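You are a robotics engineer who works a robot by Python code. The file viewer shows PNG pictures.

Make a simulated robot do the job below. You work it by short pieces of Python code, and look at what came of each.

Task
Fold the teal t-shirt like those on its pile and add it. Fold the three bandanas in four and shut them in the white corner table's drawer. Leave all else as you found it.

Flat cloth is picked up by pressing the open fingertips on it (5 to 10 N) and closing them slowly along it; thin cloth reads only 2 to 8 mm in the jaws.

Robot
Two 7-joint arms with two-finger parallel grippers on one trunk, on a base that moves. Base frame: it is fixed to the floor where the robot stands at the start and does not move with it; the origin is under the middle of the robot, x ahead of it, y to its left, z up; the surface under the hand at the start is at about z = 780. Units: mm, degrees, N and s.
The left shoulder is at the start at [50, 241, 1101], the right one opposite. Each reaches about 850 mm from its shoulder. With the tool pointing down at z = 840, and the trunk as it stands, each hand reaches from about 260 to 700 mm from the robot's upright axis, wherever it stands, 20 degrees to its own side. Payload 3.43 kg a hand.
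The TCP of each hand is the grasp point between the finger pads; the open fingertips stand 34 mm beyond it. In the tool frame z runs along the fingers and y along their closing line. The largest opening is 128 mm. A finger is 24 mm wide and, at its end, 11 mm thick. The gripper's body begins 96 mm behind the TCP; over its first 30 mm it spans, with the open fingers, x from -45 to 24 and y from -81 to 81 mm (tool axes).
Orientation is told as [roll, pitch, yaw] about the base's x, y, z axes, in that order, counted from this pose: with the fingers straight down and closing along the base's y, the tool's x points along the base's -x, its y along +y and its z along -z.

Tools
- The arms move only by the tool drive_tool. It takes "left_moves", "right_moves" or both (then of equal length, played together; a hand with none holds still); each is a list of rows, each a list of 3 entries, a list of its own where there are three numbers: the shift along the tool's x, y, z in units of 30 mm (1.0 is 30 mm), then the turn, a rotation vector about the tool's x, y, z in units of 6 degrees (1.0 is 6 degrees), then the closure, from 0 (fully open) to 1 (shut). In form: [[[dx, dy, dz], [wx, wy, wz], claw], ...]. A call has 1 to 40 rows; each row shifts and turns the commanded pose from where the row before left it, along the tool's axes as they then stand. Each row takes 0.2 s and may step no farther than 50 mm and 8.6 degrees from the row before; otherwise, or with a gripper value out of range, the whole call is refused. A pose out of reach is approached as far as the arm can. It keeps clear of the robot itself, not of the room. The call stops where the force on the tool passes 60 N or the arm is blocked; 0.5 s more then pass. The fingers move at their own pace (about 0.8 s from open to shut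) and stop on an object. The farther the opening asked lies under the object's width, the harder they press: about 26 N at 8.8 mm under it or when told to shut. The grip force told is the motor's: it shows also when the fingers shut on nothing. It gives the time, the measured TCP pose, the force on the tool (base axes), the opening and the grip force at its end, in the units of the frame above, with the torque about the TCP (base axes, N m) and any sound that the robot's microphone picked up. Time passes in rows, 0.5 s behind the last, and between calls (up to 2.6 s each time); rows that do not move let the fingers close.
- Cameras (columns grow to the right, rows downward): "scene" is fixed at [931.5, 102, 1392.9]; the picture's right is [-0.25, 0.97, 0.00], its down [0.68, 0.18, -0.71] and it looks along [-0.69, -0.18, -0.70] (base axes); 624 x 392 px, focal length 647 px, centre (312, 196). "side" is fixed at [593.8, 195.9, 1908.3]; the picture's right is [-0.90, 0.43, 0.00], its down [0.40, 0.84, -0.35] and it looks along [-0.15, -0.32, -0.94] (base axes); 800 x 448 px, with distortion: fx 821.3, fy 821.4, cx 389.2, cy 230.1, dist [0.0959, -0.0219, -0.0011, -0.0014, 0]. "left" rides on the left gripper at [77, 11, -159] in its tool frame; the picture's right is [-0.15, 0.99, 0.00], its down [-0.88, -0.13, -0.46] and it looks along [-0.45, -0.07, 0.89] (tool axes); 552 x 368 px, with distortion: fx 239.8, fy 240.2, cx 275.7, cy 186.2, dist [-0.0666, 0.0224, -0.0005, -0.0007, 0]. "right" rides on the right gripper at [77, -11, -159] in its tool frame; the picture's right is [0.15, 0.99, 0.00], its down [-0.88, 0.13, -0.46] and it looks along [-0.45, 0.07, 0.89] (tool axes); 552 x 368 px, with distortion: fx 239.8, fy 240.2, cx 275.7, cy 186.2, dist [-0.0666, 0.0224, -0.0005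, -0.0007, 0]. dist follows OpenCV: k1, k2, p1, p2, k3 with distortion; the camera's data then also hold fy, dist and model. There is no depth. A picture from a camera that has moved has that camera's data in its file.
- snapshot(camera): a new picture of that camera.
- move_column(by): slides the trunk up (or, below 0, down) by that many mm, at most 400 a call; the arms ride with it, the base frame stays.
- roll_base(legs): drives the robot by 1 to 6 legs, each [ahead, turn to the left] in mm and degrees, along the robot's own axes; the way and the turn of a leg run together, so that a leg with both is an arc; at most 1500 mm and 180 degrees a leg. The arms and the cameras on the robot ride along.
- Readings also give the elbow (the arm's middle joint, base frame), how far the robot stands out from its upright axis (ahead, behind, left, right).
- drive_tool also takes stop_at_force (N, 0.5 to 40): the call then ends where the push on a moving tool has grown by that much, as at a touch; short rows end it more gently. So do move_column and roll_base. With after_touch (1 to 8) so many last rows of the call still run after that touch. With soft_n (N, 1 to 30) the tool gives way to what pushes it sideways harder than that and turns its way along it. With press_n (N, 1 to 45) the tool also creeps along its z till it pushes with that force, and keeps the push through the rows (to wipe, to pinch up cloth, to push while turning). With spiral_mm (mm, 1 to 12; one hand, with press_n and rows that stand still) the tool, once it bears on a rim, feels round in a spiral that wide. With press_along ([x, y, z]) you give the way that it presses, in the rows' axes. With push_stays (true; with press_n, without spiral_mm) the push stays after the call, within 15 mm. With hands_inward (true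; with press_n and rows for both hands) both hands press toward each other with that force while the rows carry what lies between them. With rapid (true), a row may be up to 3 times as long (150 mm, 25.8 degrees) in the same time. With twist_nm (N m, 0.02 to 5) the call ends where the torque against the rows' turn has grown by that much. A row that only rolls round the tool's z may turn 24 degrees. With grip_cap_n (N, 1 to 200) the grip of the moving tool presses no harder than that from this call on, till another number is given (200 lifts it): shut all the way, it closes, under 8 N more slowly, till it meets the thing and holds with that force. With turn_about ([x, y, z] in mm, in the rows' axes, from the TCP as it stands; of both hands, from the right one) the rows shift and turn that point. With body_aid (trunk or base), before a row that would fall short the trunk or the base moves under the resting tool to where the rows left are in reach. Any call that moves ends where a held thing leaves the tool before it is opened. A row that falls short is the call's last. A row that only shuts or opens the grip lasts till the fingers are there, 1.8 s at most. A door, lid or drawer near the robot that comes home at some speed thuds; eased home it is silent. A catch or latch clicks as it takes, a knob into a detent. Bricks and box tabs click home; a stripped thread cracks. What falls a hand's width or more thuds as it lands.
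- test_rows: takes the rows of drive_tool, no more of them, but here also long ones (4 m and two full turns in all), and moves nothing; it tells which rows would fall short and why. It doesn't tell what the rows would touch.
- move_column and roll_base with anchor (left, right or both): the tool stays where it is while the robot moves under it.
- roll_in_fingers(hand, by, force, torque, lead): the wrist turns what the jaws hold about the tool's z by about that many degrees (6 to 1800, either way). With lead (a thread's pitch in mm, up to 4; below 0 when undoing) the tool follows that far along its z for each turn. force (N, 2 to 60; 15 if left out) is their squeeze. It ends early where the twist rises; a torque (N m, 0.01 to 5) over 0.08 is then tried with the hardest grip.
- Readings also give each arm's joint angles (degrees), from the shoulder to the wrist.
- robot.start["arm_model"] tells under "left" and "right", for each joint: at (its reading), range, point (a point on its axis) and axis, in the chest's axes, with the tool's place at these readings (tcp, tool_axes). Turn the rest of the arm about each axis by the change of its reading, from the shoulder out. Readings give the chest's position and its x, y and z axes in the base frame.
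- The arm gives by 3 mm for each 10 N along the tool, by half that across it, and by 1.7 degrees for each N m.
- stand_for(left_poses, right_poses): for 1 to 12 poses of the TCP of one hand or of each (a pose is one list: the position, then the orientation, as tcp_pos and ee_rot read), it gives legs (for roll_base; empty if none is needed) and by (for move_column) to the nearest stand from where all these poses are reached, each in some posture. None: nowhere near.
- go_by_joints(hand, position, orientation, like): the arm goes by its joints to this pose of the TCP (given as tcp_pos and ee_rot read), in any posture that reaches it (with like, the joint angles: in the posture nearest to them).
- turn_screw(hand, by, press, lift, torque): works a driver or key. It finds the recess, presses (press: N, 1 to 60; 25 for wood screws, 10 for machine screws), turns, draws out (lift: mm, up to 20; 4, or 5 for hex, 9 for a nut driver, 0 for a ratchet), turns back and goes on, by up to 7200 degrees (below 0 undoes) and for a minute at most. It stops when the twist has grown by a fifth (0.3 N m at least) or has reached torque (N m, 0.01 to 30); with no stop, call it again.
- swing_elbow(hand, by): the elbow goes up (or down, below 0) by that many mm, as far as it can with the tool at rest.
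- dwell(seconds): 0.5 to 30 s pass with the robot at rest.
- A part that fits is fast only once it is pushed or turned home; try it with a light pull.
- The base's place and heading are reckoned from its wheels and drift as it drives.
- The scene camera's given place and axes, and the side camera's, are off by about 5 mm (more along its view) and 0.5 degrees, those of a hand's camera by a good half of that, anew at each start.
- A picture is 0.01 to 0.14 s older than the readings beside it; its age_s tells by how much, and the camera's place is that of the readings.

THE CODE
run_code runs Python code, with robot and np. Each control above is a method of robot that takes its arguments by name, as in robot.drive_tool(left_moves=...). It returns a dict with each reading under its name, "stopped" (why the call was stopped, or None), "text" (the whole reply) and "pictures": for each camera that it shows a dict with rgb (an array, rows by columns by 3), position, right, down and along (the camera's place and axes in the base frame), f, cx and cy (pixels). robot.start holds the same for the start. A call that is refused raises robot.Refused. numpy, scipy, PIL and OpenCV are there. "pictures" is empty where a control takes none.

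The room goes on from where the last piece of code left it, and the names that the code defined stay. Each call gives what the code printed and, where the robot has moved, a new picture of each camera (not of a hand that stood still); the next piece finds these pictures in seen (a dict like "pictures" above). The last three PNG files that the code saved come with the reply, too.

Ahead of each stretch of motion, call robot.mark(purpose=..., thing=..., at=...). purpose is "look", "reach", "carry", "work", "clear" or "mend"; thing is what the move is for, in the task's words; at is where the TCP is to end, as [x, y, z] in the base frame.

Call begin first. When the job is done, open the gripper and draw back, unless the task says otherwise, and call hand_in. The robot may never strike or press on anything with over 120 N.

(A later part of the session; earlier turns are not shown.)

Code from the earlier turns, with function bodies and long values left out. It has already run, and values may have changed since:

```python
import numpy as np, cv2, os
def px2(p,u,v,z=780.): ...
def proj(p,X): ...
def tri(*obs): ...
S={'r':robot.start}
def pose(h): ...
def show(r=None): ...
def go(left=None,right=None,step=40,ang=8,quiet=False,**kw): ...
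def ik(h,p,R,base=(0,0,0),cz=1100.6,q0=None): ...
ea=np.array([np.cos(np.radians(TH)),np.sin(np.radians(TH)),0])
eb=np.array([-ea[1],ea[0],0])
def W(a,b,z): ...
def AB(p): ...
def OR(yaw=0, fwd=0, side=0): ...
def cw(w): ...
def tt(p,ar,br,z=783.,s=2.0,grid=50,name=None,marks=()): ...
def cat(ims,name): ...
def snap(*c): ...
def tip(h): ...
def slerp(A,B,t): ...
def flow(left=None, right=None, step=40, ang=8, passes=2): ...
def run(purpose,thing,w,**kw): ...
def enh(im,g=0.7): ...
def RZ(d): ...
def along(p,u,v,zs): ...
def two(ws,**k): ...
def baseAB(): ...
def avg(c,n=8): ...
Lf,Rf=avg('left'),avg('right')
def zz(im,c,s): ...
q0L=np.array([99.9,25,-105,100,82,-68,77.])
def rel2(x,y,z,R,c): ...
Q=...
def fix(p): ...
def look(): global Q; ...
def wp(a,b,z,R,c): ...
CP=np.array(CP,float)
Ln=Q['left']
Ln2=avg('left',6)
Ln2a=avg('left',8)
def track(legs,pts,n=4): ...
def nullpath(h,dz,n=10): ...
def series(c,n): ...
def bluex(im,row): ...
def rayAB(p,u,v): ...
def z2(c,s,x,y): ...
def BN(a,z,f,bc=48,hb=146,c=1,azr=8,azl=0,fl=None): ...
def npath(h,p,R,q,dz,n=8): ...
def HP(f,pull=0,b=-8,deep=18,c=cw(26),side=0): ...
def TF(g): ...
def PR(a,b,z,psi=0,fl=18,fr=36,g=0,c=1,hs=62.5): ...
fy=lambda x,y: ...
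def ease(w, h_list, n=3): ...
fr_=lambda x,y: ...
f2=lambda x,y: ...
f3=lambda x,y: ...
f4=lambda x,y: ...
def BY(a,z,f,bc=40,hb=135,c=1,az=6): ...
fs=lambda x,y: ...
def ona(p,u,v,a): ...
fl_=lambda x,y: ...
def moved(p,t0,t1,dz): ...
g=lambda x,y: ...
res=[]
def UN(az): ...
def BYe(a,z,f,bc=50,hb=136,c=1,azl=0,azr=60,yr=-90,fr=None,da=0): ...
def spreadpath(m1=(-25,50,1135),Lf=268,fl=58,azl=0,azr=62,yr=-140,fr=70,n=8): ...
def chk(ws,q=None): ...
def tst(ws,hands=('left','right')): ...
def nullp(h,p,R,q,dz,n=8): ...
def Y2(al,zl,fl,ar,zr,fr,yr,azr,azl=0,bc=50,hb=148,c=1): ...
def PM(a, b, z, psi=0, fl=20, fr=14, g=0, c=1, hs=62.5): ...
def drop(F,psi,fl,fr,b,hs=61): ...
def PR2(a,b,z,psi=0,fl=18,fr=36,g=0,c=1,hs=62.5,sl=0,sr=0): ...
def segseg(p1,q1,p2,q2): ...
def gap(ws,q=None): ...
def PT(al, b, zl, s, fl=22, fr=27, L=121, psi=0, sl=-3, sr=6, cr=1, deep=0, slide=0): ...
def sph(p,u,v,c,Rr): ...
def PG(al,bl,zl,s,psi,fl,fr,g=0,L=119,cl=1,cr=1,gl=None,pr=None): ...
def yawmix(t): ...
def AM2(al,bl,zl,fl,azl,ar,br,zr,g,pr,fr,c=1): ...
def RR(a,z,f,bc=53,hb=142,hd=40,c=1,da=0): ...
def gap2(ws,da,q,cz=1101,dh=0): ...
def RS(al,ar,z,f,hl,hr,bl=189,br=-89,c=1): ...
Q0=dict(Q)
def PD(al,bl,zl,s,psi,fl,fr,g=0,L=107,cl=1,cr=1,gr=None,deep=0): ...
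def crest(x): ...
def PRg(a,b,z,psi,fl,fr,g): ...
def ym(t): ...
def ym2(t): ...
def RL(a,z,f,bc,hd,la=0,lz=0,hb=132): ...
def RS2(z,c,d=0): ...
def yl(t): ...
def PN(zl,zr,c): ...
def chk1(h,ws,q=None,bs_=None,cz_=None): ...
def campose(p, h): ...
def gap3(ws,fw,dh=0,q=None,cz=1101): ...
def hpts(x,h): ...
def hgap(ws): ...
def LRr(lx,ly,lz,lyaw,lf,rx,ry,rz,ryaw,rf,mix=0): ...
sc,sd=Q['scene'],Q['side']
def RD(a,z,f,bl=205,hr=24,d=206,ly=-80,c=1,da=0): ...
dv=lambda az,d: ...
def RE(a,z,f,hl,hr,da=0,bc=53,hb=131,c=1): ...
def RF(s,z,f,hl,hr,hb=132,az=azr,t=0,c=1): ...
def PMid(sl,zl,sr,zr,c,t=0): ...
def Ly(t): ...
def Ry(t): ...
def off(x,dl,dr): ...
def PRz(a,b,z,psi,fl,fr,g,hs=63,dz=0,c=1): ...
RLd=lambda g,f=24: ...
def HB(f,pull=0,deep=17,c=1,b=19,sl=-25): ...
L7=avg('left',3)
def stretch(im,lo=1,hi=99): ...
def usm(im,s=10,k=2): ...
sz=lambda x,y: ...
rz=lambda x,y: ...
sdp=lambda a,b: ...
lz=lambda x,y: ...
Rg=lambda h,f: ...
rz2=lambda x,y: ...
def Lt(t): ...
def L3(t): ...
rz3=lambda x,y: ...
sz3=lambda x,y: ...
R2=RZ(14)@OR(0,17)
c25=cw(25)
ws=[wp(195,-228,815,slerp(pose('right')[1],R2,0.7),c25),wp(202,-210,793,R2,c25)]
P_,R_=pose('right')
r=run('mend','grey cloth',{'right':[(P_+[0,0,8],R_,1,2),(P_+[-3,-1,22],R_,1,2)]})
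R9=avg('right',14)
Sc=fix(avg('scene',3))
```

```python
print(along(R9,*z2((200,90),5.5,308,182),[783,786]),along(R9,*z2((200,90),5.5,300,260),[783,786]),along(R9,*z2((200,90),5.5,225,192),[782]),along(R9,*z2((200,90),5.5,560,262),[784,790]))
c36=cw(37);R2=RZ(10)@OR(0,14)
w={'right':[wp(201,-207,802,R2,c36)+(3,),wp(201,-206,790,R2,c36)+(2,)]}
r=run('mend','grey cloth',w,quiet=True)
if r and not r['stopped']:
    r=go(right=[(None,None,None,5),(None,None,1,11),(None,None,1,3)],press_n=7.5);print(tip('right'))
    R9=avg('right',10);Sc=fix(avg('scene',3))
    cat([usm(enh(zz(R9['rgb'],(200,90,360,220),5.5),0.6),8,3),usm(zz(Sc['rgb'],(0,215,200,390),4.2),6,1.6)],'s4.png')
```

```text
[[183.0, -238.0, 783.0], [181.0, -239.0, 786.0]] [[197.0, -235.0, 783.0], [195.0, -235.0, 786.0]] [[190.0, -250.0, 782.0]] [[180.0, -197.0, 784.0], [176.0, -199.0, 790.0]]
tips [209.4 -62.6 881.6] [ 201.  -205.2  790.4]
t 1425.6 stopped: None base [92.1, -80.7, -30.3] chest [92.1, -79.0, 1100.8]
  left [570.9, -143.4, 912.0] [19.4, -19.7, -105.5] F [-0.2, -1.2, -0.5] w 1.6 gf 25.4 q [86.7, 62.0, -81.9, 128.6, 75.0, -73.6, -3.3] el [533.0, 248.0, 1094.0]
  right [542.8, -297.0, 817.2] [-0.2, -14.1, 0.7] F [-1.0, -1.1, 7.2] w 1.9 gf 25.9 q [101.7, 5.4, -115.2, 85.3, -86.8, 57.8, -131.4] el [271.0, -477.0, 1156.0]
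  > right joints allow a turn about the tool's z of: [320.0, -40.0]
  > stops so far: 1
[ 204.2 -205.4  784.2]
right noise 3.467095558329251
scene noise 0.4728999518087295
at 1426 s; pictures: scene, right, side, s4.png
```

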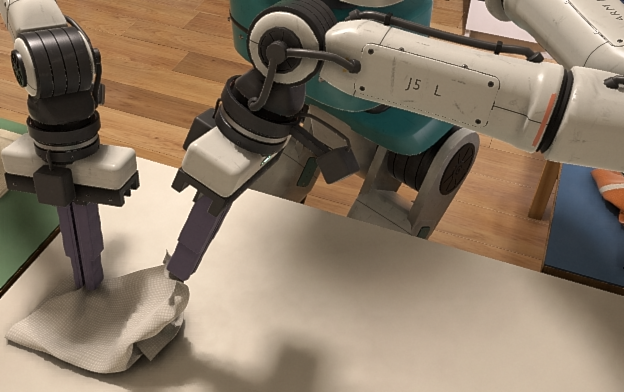

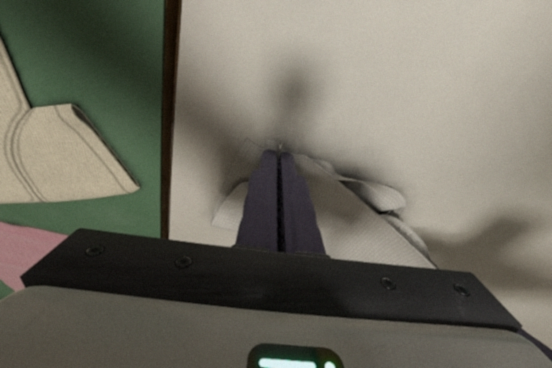

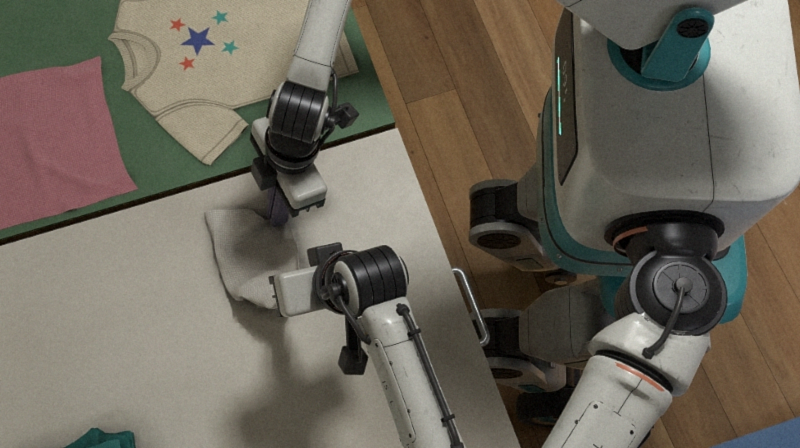

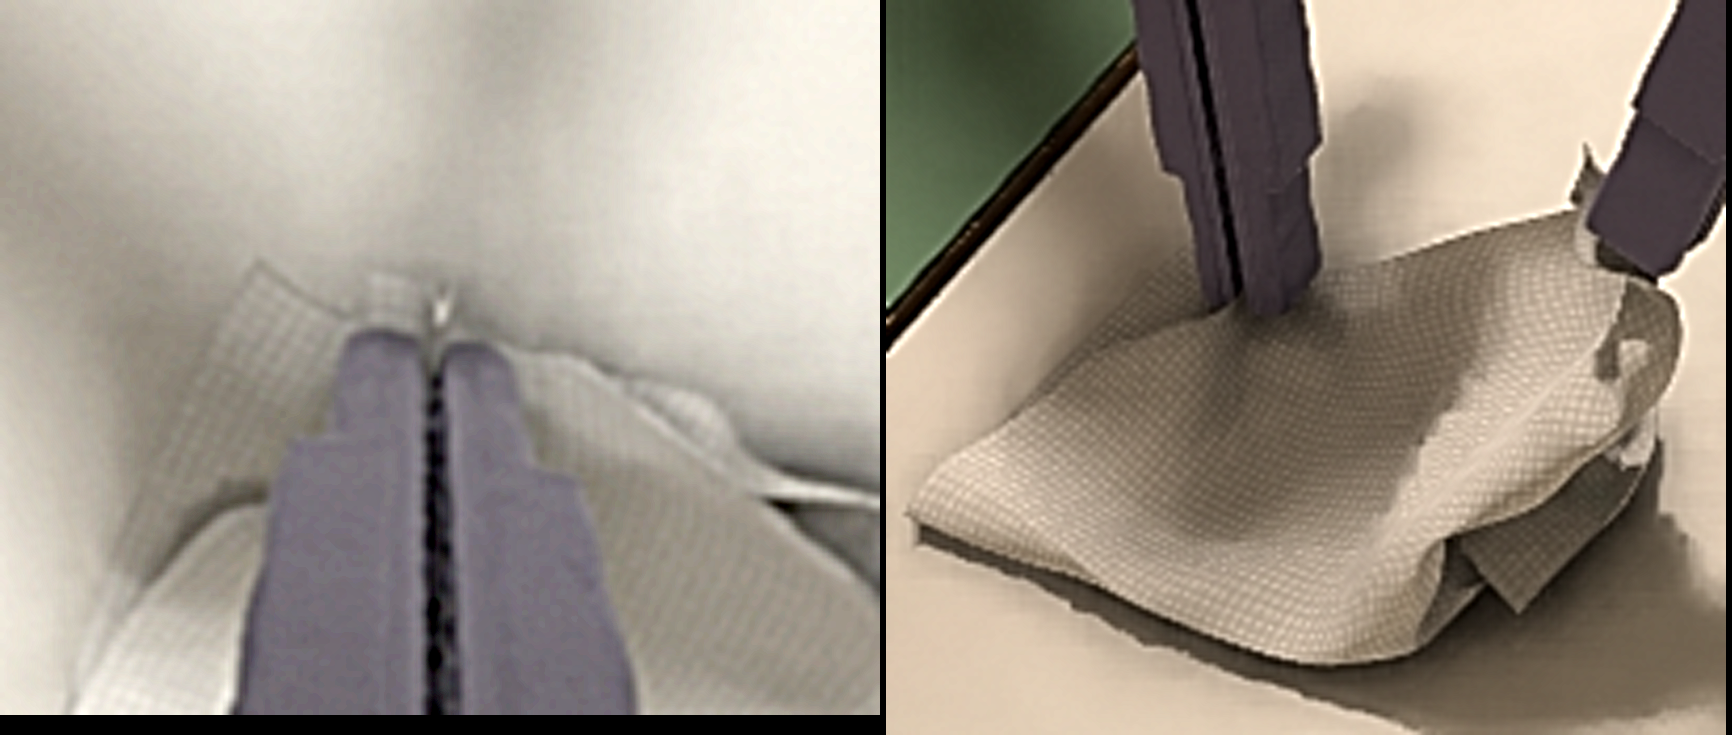

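```python
def GH(x,yc,z,f,d=172,c=1,dzr=0,dy=0,ly=-80,ry=6,sl=0): return rel2(x,yc+d/2,z,OR(ly,f,sl),c),rel2(x,yc-d/2,z+dzr,OR(ry,f),c)
Lc,Rc0=pose('left')[1],pose('right')[1];end=GH(490,14,1075,50)
mx=lambda t:(slerp(Lc,end[0][1],t),slerp(Rc0,end[1][1],t))
def GW(l,r_,t):
    a,b=mx(t);B=RZ(-baseAB()[2]);return rel2(*l,B@a,1),rel2(*r_,B@b,1)
ws=[GW((461,182,893),(501,36,822),0.1),GW((468,172,935),(494,8,905),0.35),GW((480,136,1010),(490,-35,1008),0.7),end]
chk(ws);hgap(ws);print(tst(ws))
r=run('mend','grey cloth',two(ws,step=22))
L9=avg('left',4);R9=avg('right',6);Sc=fix(avg('scene',2));Sd=fix(avg('side',4))
cat([usm(zz(Sc['rgb'],(0,0,300,330),2.6),5,1.5),usm(enh(zz(Sd['rgb'],(130,60,400,340),3)),5,1.6)],'s1.png')
```

```text
l [212. -60. 893.] e0 [ 88  62 -82 130  73 -75  -2] | r [ 197. -210.  822.] e0 [ 107    8 -114   93  -89   59 -124] |
 l [215. -72. 935.] e0 [ 93  58 -80 133  70 -82   2] | r [ 180. -234.  905.] e0 [ 119   15 -112  107  -94   62 -109] |
 l [ 213. -109. 1010.] e0 [103  45 -79 132  69 -93   7] | r [ 161. -273. 1008.] e0 [ 132   22 -108  118  -96   70  -96] |
 l [ 209. -147. 1075.] e0 [ 111   34  -79  127   67 -100    9] | r [ 148. -307. 1075.] e0 [ 140   26 -107  124 -100   76  -88] |
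hand gap [71, 71, 59, 43]
every row is in reach
t 1429.2 stopped: None base [92.1, -80.6, -30.3] chest [92.6, -79.1, 1100.3]
  left [542.6, -226.5, 1096.5] [49.7, -7.7, -113.7] F [-3.5, -0.2, -0.8] w 1.6 gf 25.7 q [109.8, 33.5, -77.2, 126.9, 66.9, -101.1, 8.6] el [554.0, 109.0, 1196.0]
  right [455.3, -375.8, 1092.0] [-6.5, -49.5, -21.6] F [-1.3, -0.3, -1.8] w 1.9 gf 25.8 q [140.5, 26.2, -108.4, 124.1, -99.9, 74.5, -86.6] el [114.0, -510.0, 1317.0]
  > left joints allow a turn about the tool's z of: [190.0, -170.0]
  > right joints allow a turn about the tool's z of: [270.0, -80.0]
  > stops so far: 1
tips [ 208.8 -146.5 1074.7] [ 146.7 -307.8 1070.1]
left noise 4.36511384212929
right noise 2.4579182872060756
scene noise 0.3626026131606489
side noise 1.9302313196168086
at 1429 s; pictures: scene, right, left, side, s1.png
```

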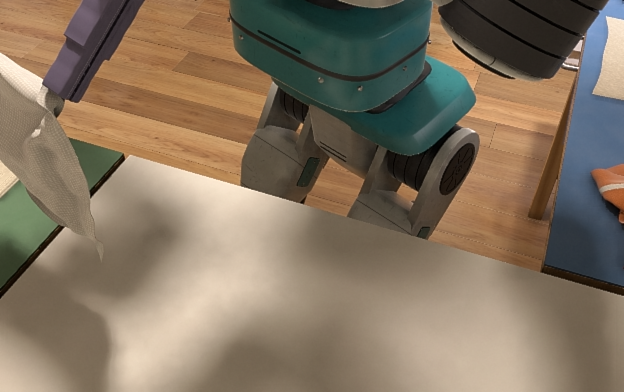

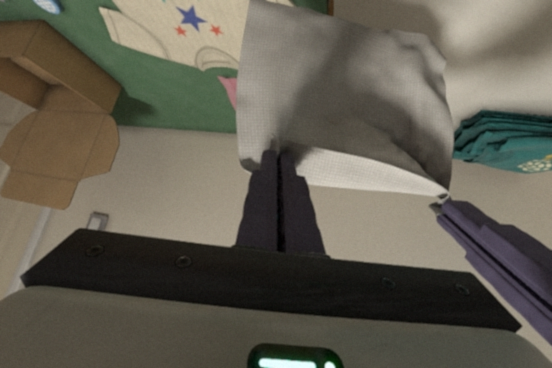

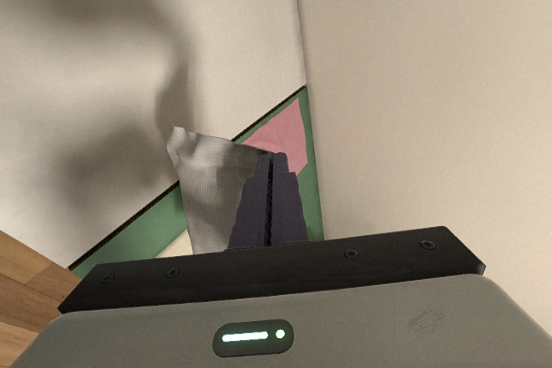

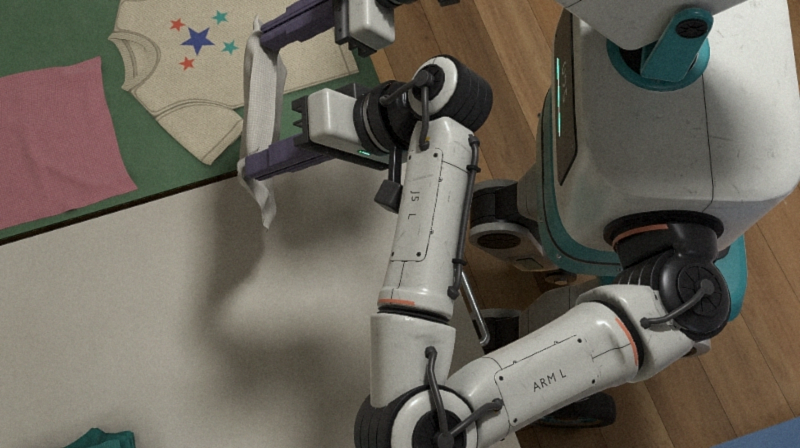

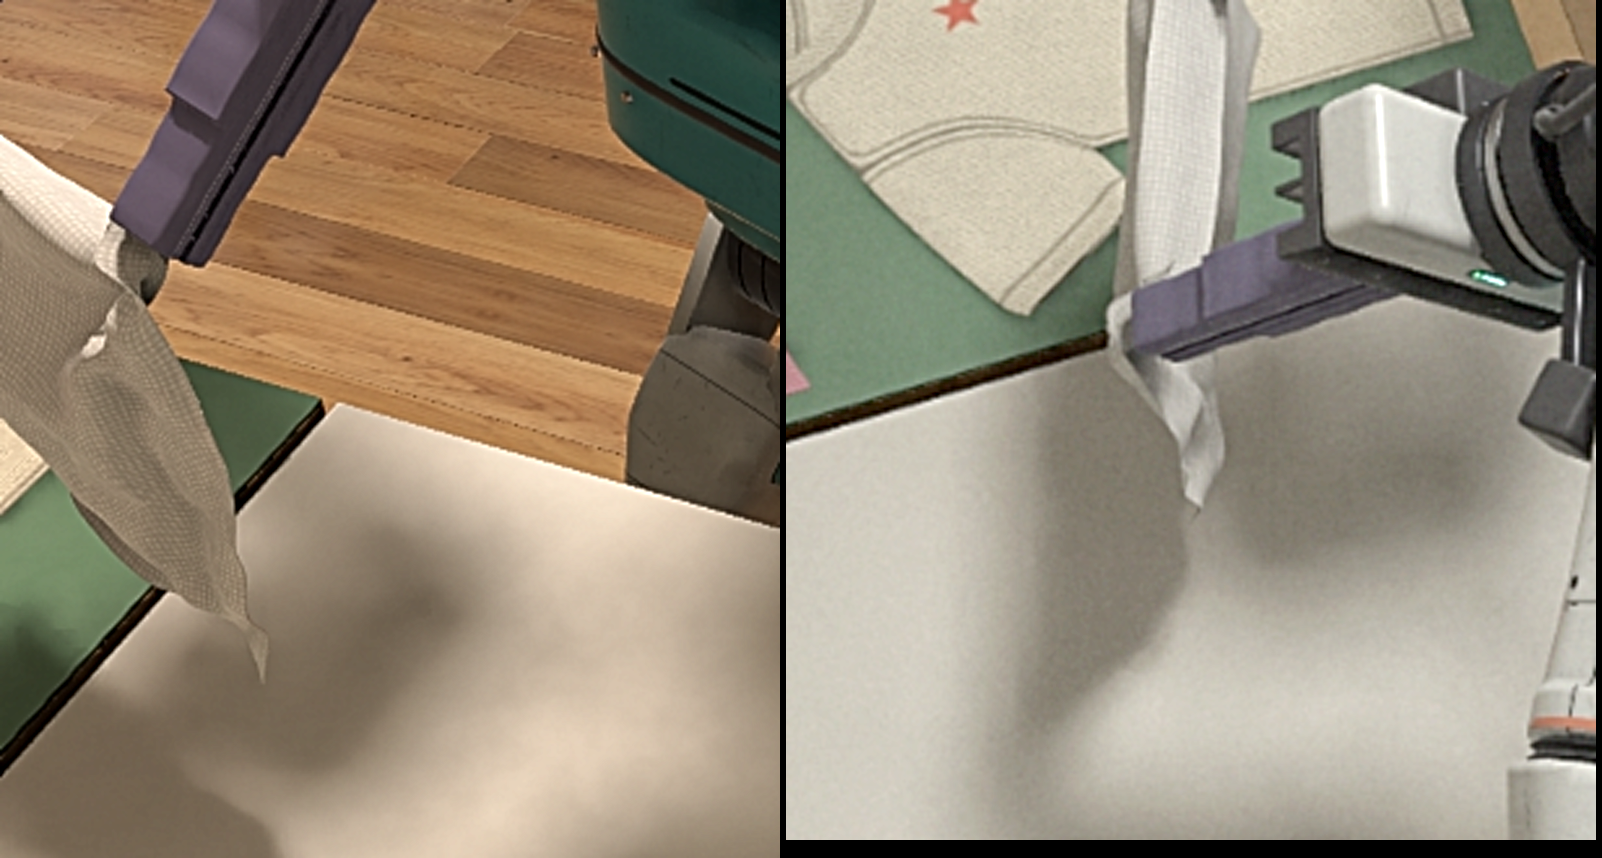

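```python
CPa=np.array(CP);print(CPa.shape,CPa.min(0),CPa.max(0),q0L)
for z in(800,850,900,950,1000,1050,1100,1150):
    m=abs(CPa[:,2]-z)<26
    if m.any(): k=CPa[m];j=k[:,1].argmax();print(z,'a',k[:,0].min().round(),k[:,0].max().round(),'bmax',k[j].round())
for k in['L','Rf','C_','E_','Rq','La','Ra','Lf','Lg','Rg','Lp','Ld','Ln','Ln2','Ln2a','L5','A4']:
    p=globals()[k];print(k,AB(p['position']).round(),np.round([p['along']@ea if isinstance(p['along'],np.ndarray) else np.array(p['along'])@ea,np.array(p['along'])@eb,p['along'][2]],2))
sc=fix(snap('scene')['scene'])
print('floor seen',[AB(px2(sc,u,v,0)).round() for u,v in[(0,0),(0,110),(120,150),(230,0)]])
cat([zz(robot.start['pictures']['side']['rgb'],(0,0,400,260),2.2),zz(Sd['rgb'],(0,0,400,260),2.2)],'s2.png')
```

```text
(939, 3) [  233. -1185.   790.] [ 459.6 -808.6 1156. ] [  99.9   25.  -105.   100.    82.   -68.    77. ]
800 a 233.0 428.0 bmax [ 233. -880.  790.]
850 a 233.0 428.0 bmax [ 426. -880.  875.]
900 a 426.0 432.0 bmax [ 432. -827.  923.]
950 a 432.0 437.0 bmax [ 437. -813.  971.]
1000 a 438.0 444.0 bmax [ 443. -809. 1019.]
1050 a 444.0 449.0 bmax [ 444. -812. 1027.]
1100 a 451.0 455.0 bmax [ 451. -897. 1084.]
1150 a 457.0 460.0 bmax [ 457. -897. 1132.]
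L [-684.  233. 1073.] [ 0.1  0.6 -0.8]
Rf [ -716. -1958.  1075.] [-0.  -0.8 -0.6]
C_ [-214. -217.  856.] [ 0.6  0.8 -0.3]
E_ [ 515.  250. 1393.] [-0.7 -0.3 -0.7]
Rq [-225. -165.  936.] [0.7 0.7 0.2]
La [-224.  -41.  899.] [ 0.2 -0.  -1. ]
Ra [-128. -166.  992.] [ 0.7  0.7 -0.1]
Lf [ -435. -1944.  1078.] [ 0.1 -0.8 -0.6]
Lg [ -502. -2105.   970.] [-0.1 -0.5 -0.9]
Traceback (most recent call last):
  File "code486", line 6, in <module>
    p=globals()[k];print(k,AB(p['position']).round(),np.round([p['along']@ea if isinstance(p['along'],np.ndarray) else np.array(p['along'])@ea,np.array(p['along'])@eb,p['along'][2]],2))
                              ~^^^^^^^^^^^^
TypeError: 'function' object is not subscriptable
at 1429 s; pictures: none, as the robot has not moved
```

```python
import inspect
from PIL import Image
look()
def sv(im,name): Image.fromarray(np.ascontiguousarray(im)).save(name)
import cv2
st_=robot.start['pictures']
print(st_.keys())
top=np.hstack([st_['side']['rgb'],Q['side']['rgb']])
sv(top,'t1.png')
sv(np.vstack([np.hstack([Ln['rgb'],Ln2['rgb']]),np.hstack([Ln2a['rgb'],Rf['rgb']])]),'t2.png')
sv(np.vstack([np.hstack([Q['left']['rgb'],Q['right']['rgb']]),np.hstack([st_['left']['rgb'],st_['right']['rgb']])]),'t3.png')
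show();print(baseAB(),tip('left'),tip('right'))
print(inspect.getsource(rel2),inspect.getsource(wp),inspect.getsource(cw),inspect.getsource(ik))
```

```text
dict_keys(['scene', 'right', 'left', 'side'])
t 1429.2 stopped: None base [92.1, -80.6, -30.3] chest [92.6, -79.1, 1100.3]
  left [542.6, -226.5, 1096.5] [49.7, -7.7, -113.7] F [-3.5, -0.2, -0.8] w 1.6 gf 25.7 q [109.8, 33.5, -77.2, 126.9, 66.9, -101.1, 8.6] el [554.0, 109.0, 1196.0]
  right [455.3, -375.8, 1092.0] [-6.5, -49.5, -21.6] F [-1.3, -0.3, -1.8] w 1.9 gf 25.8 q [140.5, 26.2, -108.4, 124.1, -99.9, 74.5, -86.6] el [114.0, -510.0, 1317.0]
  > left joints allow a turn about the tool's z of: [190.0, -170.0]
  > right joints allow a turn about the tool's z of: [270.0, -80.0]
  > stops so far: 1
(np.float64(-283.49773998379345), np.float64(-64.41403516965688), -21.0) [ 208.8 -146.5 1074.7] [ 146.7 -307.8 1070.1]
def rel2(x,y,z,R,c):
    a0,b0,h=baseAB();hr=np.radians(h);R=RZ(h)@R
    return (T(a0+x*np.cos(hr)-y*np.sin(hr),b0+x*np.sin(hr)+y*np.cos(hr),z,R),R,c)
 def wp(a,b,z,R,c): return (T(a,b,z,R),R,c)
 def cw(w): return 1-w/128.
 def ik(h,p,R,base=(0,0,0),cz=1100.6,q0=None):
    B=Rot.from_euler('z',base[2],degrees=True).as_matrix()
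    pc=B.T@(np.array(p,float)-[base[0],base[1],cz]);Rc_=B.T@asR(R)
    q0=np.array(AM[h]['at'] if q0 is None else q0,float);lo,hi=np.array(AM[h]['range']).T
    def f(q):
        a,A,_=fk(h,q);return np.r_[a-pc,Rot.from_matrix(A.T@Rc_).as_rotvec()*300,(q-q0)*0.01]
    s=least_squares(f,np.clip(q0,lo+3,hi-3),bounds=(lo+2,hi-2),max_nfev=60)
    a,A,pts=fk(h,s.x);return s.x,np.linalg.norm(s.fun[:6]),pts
at 1430 s; pictures: t1.png, t2.png, t3.png
```

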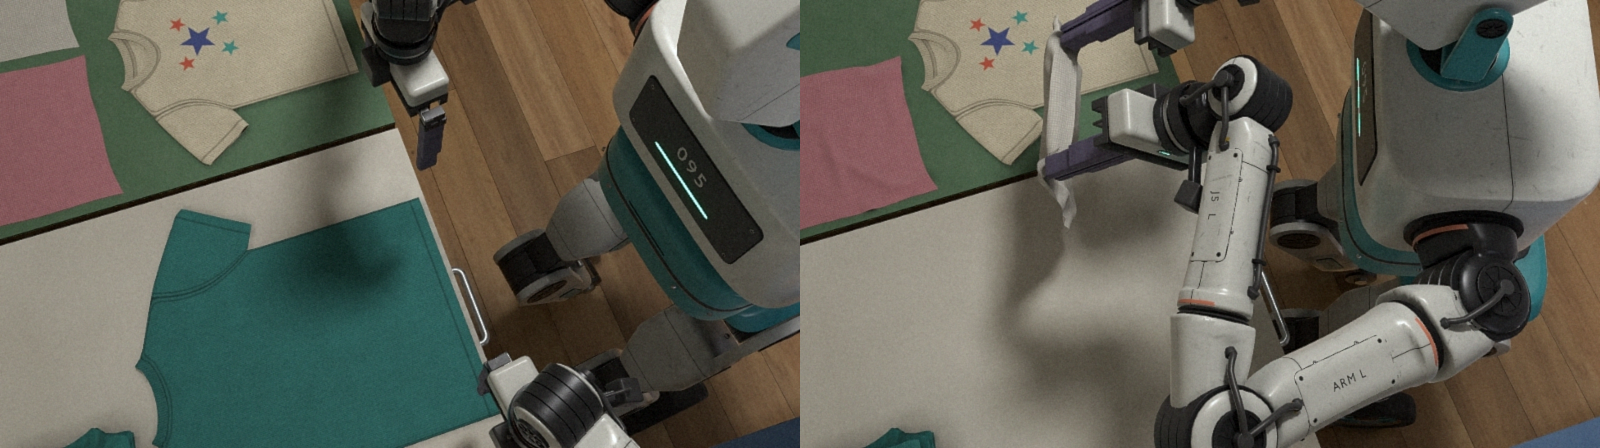

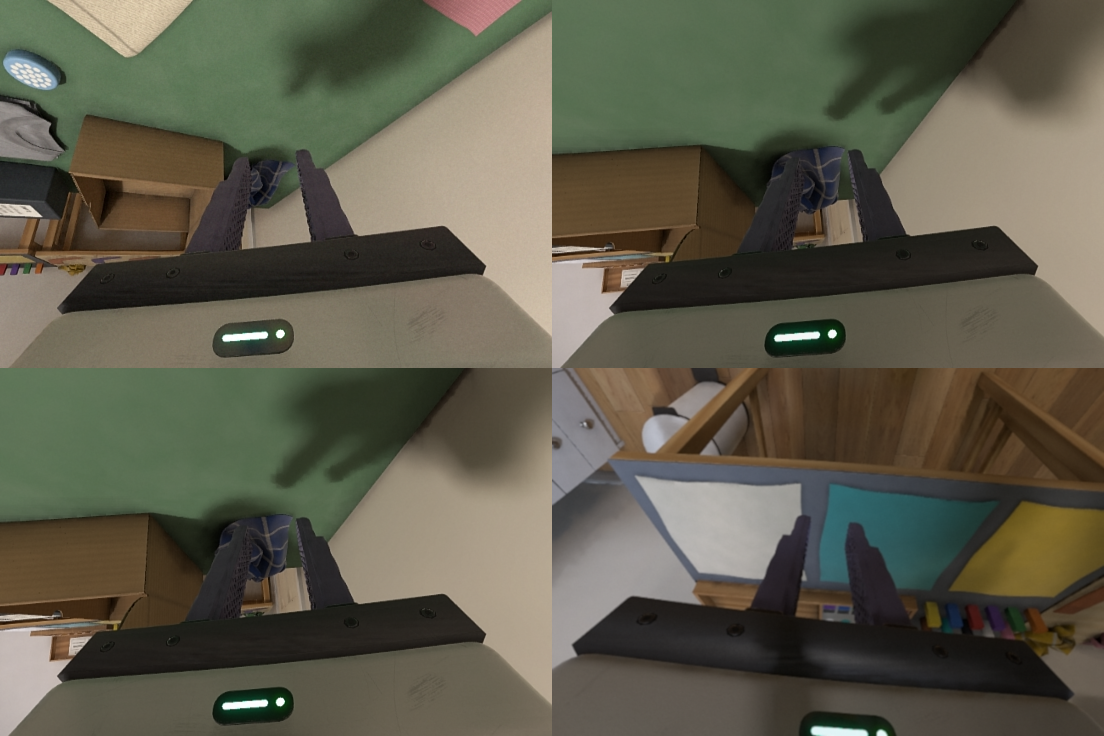

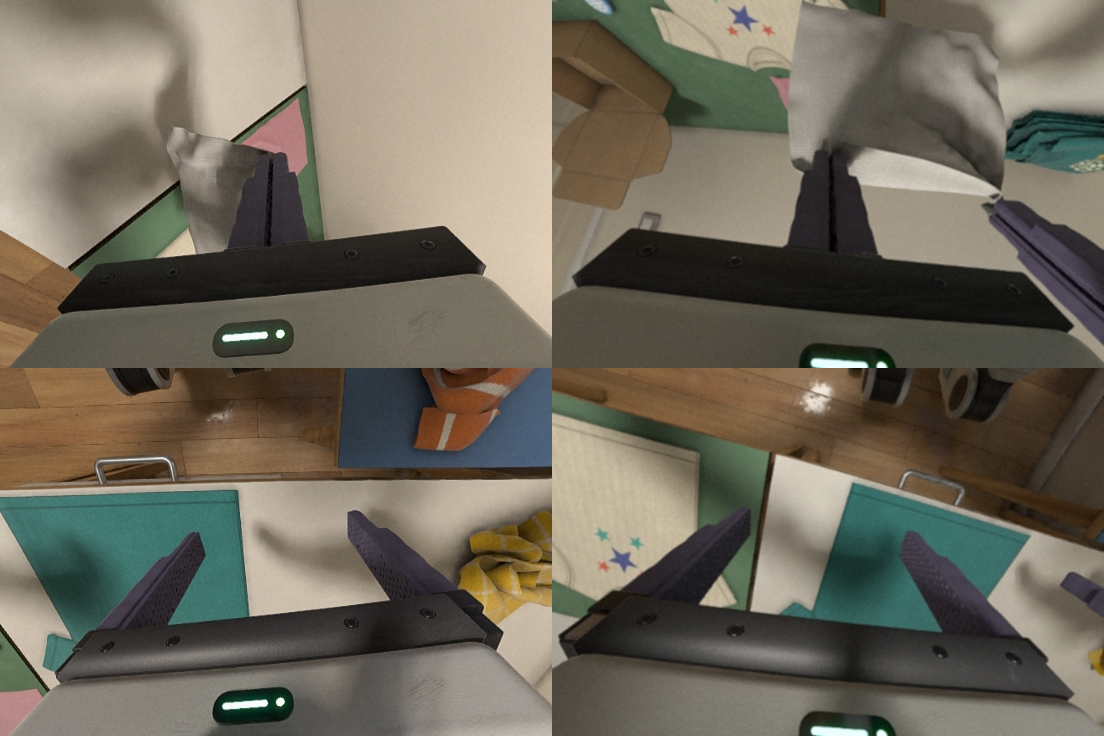

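```python
pics={}
for k,v in list(globals().items()):
    if isinstance(v,dict):
        if 'rgb' in v and 'position' in v: pics[k]=v
        else:
            for k2,v2 in v.items():
                if isinstance(v2,dict) and 'rgb' in v2 and 'position' in v2: pics[k+'.'+str(k2)]=v2
    elif isinstance(v,list) and len(v) and isinstance(v[0],dict) and 'rgb' in v[0]:
        for i,v2 in enumerate(v): pics[k+'[%d]'%i]=v2
G=np.array([W(a,b,0) for a in range(-900,-200,100) for b in range(-1300,-200,100)])
res=[]
for k,p in pics.items():
    uv=proj(p,G);h,w=p['rgb'].shape[:2]
    ok=(uv[:,0]>0)&(uv[:,0]<w)&(uv[:,1]>0)&(uv[:,1]<(h*0.62 if w==552 else h))
    res.append((int(ok.sum()),k,AB(p['position']).round().tolist()))
for r_ in sorted(res,reverse=True)[:25]: print(r_)
print(len(pics), S['r']['stands out'])
```

```text
Traceback (most recent call last):
  File "code489", line 6, in <module>
    for k2,v2 in v.items():
                 ~~~~~~~^^
RuntimeError: dictionary changed size during iteration
at 1430 s; pictures: none, as the robot has not moved
```

```python
def allpics():
    out={}
    for k,v in list(globals().items()):
        if k in('pics','v','v2','p'): continue
        if isinstance(v,dict):
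            if 'rgb' in v and 'position' in v: out[k]=v
            else:
                for k2,v2 in list(v.items()):
                    if isinstance(v2,dict) and 'rgb' in v2 and 'position' in v2: out[k+'.'+str(k2)]=v2
        elif isinstance(v,list) and len(v) and isinstance(v[0],dict) and 'rgb' in v[0]:
            for i,v2 in enumerate(v): out[k+'[%d]'%i]=v2
    return out
pics=allpics()
for k,v_ in robot.start['pictures'].items(): pics['start.'+k]=v_
Gf=np.array([W(a,b,0) for a in range(-900,-200,100) for b in range(-1300,-200,100)])
res=[]
for k,p_ in pics.items():
    uv=proj(p_,Gf);h_,w_=p_['rgb'].shape[:2]
    ok=(uv[:,0]>0)&(uv[:,0]<w_)&(uv[:,1]>0)&(uv[:,1]<(h_*0.62 if w_==552 else h_))
    res.append((int(ok.sum()),k,AB(p_['position']).round().tolist()))
for r_ in sorted(res,reverse=True)[:30]: print(r_)
print(len(pics), S['r']['stands out'])
```

```text
(73, 'start.scene', [515.0, 250.0, 1393.0])
(73, 'st_.scene', [515.0, 250.0, 1393.0])
(73, 'seen.scene', [515.0, 250.0, 1393.0])
(73, 'Qh.scene', [515.0, 250.0, 1393.0])
(73, 'Qb.scene', [515.0, 250.0, 1393.0])
(73, 'P2.scene', [515.0, 250.0, 1393.0])
(73, 'P1.scene', [515.0, 250.0, 1393.0])
(73, 'P0.scene', [515.0, 250.0, 1393.0])
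(73, 'E_', [515.0, 250.0, 1393.0])
(71, 'sc', [540.0, 220.0, 1393.0])
(71, 'Sc', [540.0, 220.0, 1393.0])
(71, 'Q0.scene', [540.0, 220.0, 1393.0])
(71, 'Q.scene', [540.0, 220.0, 1393.0])
(49, 'start.side', [167.0, 288.0, 1908.0])
(49, 'st_.side', [167.0, 288.0, 1908.0])
(49, 'seen.side', [167.0, 288.0, 1908.0])
(49, 'sd', [193.0, 272.0, 1908.0])
(49, 'Sd', [193.0, 272.0, 1908.0])
(49, 'Sa', [193.0, 272.0, 1908.0])
(49, 'Qh.side', [167.0, 288.0, 1908.0])
(49, 'Qb.side', [167.0, 288.0, 1908.0])
(49, 'Q1.side', [167.0, 288.0, 1908.0])
(49, 'Q0.side', [193.0, 272.0, 1908.0])
(49, 'Q.side', [193.0, 272.0, 1908.0])
(49, 'P2.side', [167.0, 288.0, 1908.0])
(49, 'P1.side', [167.0, 288.0, 1908.0])
(49, 'P0.side', [167.0, 288.0, 1908.0])
(34, 'L7', [-251.0, 162.0, 826.0])
(10, 'Ld', [-281.0, 67.0, 876.0])
(4, 'start.left', [-87.0, 222.0, 1088.0])
112 [500.0, 280.0, 460.0, 420.0]
at 1430 s; pictures: none, as the robot has not moved
```

```python
def grid(p,s=2,z=0,As=range(-1000,1,200),Bs=range(-1400,601,200)):
    im=cv2.resize(p['rgb'],None,fx=s,fy=s,interpolation=cv2.INTER_CUBIC).copy()
    for a in As:
        for b in Bs:
            u,v=proj(p,W(a,b,z))[0]
            if 0<u<im.shape[1]/s and 0<v<im.shape[0]/s:
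                cv2.circle(im,(int(u*s),int(v*s)),3,(0,255,0),-1);cv2.putText(im,'%d,%d'%(a,b),(int(u*s)+3,int(v*s)-3),0,0.4,(255,255,0),1)
    return im
sv(grid(Q['scene']),'u1.png');sv(grid(fix(robot.start['pictures']['scene'])) if False else grid(Q0['scene']),'u2.png');sv(grid(L7,2),'u3.png')
```

```text
at 1430 s; pictures: u1.png, u2.png, u3.png
```

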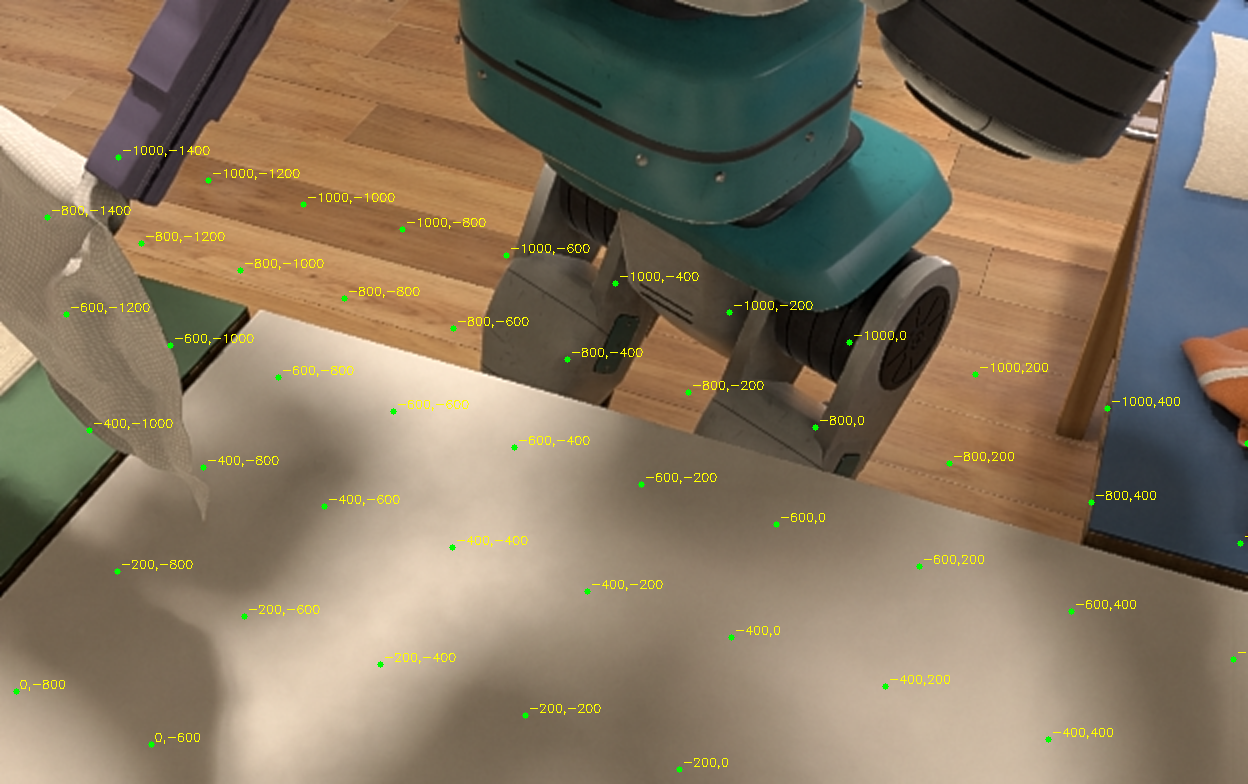

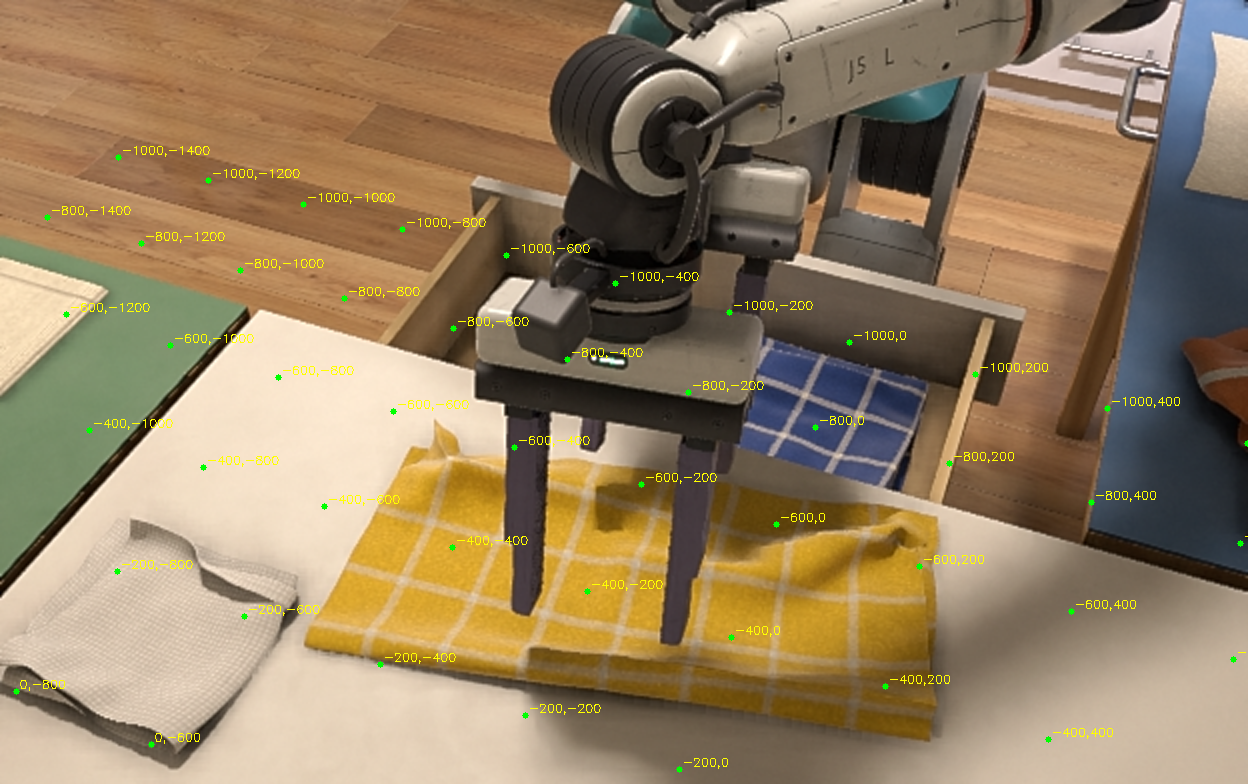

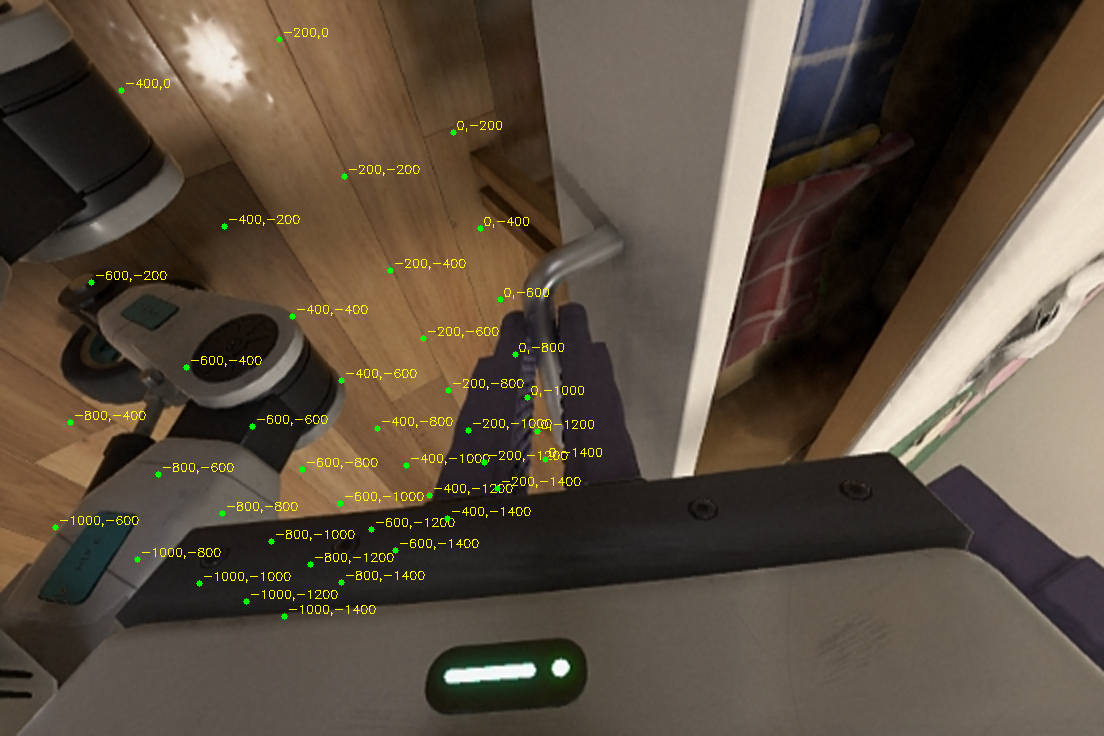

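```python
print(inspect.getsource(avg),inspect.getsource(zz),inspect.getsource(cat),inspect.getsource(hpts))
def crop(p,x0,y0,x1,y1,s): return cv2.resize(p['rgb'][y0:y1,x0:x1],None,fx=s,fy=s,interpolation=cv2.INTER_CUBIC)
A=avg('side');B=avg('scene');Lh_=avg('left');Rh_=avg('right')
def hs(ims):
    H=max(i.shape[0] for i in ims);return np.hstack([np.pad(i,((0,H-i.shape[0]),(0,4),(0,0))) for i in ims])
sv(hs([crop(A,200,0,340,240,3.5),crop(B,0,0,150,270,3.1)]),'v1.png')
sv(hs([crop(Lh_,150,100,330,260,4),crop(Rh_,220,0,500,240,2.7)]),'v2.png')
```

```text
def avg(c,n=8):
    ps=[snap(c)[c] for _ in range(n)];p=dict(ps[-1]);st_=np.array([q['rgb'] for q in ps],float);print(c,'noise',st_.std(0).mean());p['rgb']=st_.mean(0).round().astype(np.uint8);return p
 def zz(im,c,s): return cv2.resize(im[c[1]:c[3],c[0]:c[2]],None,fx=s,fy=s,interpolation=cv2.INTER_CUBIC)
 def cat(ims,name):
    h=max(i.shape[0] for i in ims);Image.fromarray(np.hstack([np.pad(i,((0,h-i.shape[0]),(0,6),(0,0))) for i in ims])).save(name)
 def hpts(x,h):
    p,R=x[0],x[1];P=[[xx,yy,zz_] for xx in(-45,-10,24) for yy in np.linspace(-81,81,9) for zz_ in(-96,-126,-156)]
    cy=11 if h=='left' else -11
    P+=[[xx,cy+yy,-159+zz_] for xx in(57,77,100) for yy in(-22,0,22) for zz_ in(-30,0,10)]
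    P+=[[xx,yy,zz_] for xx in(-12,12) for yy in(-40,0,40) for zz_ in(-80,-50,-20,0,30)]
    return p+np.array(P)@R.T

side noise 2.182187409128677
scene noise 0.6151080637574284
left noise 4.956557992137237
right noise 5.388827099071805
at 1430 s; pictures: v1.png, v2.png
```

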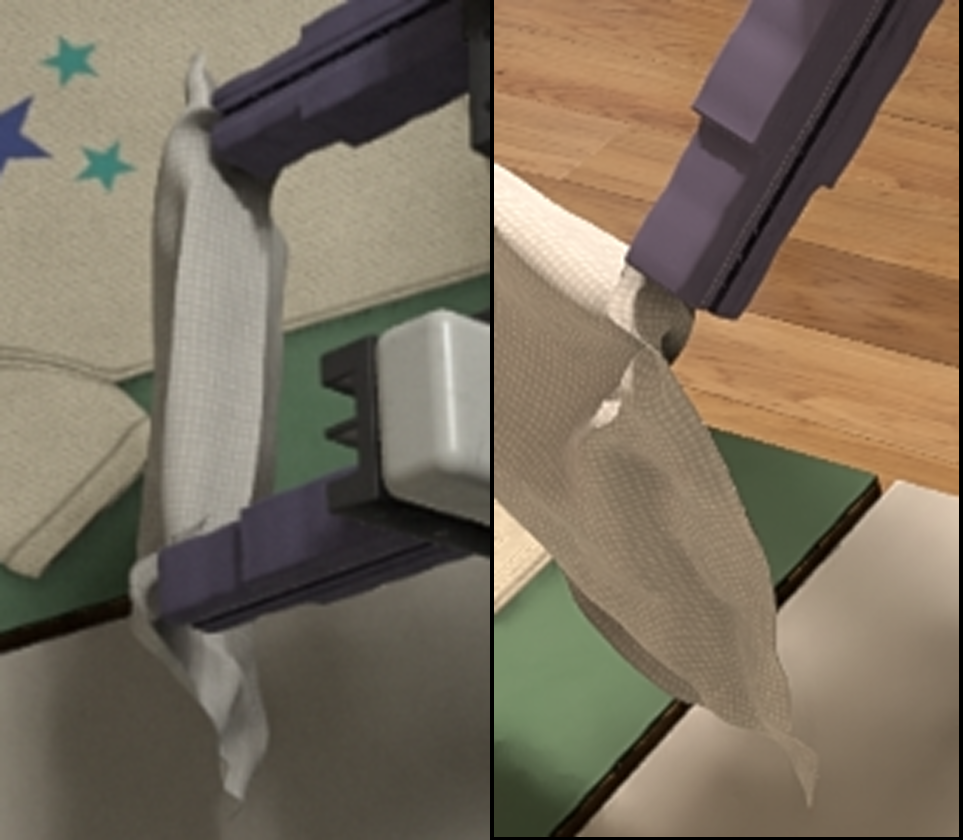

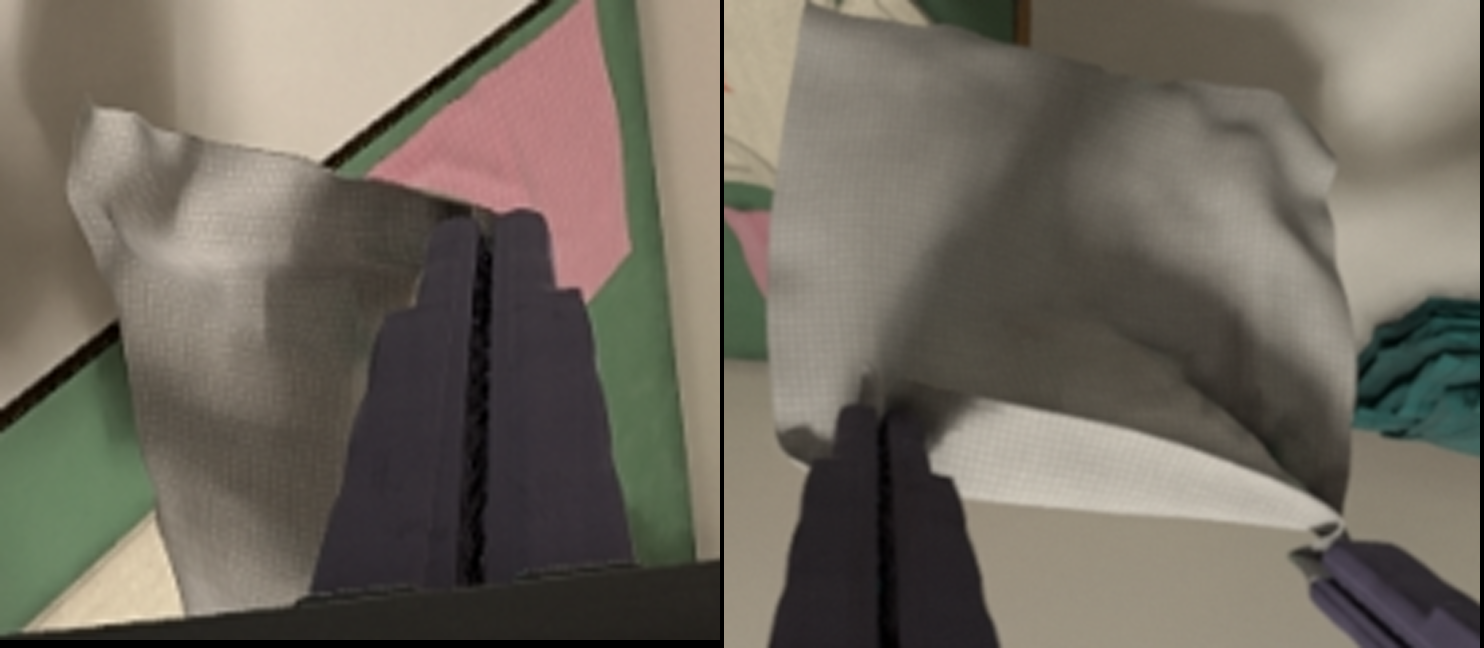

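```python
Rh_=avg('right',24);A=avg('side',16)
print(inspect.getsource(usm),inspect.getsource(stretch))
cat([zz(Rh_['rgb'],(400,150,480,230),9),zz(B['rgb'],(20,60,90,135),9.6)],'w1.png')
cat([zz(A['rgb'],(225,140,295,235),8),zz(A['rgb'],(230,5,300,70),8)],'w2.png')
```

```text
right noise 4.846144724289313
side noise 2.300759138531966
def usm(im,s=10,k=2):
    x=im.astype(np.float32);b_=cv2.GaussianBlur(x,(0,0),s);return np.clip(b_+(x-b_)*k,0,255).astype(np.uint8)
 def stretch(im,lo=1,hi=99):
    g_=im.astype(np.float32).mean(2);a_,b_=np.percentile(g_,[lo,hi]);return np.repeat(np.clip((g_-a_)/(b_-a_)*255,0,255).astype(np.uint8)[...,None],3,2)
at 1430 s; pictures: w1.png, w2.png
```

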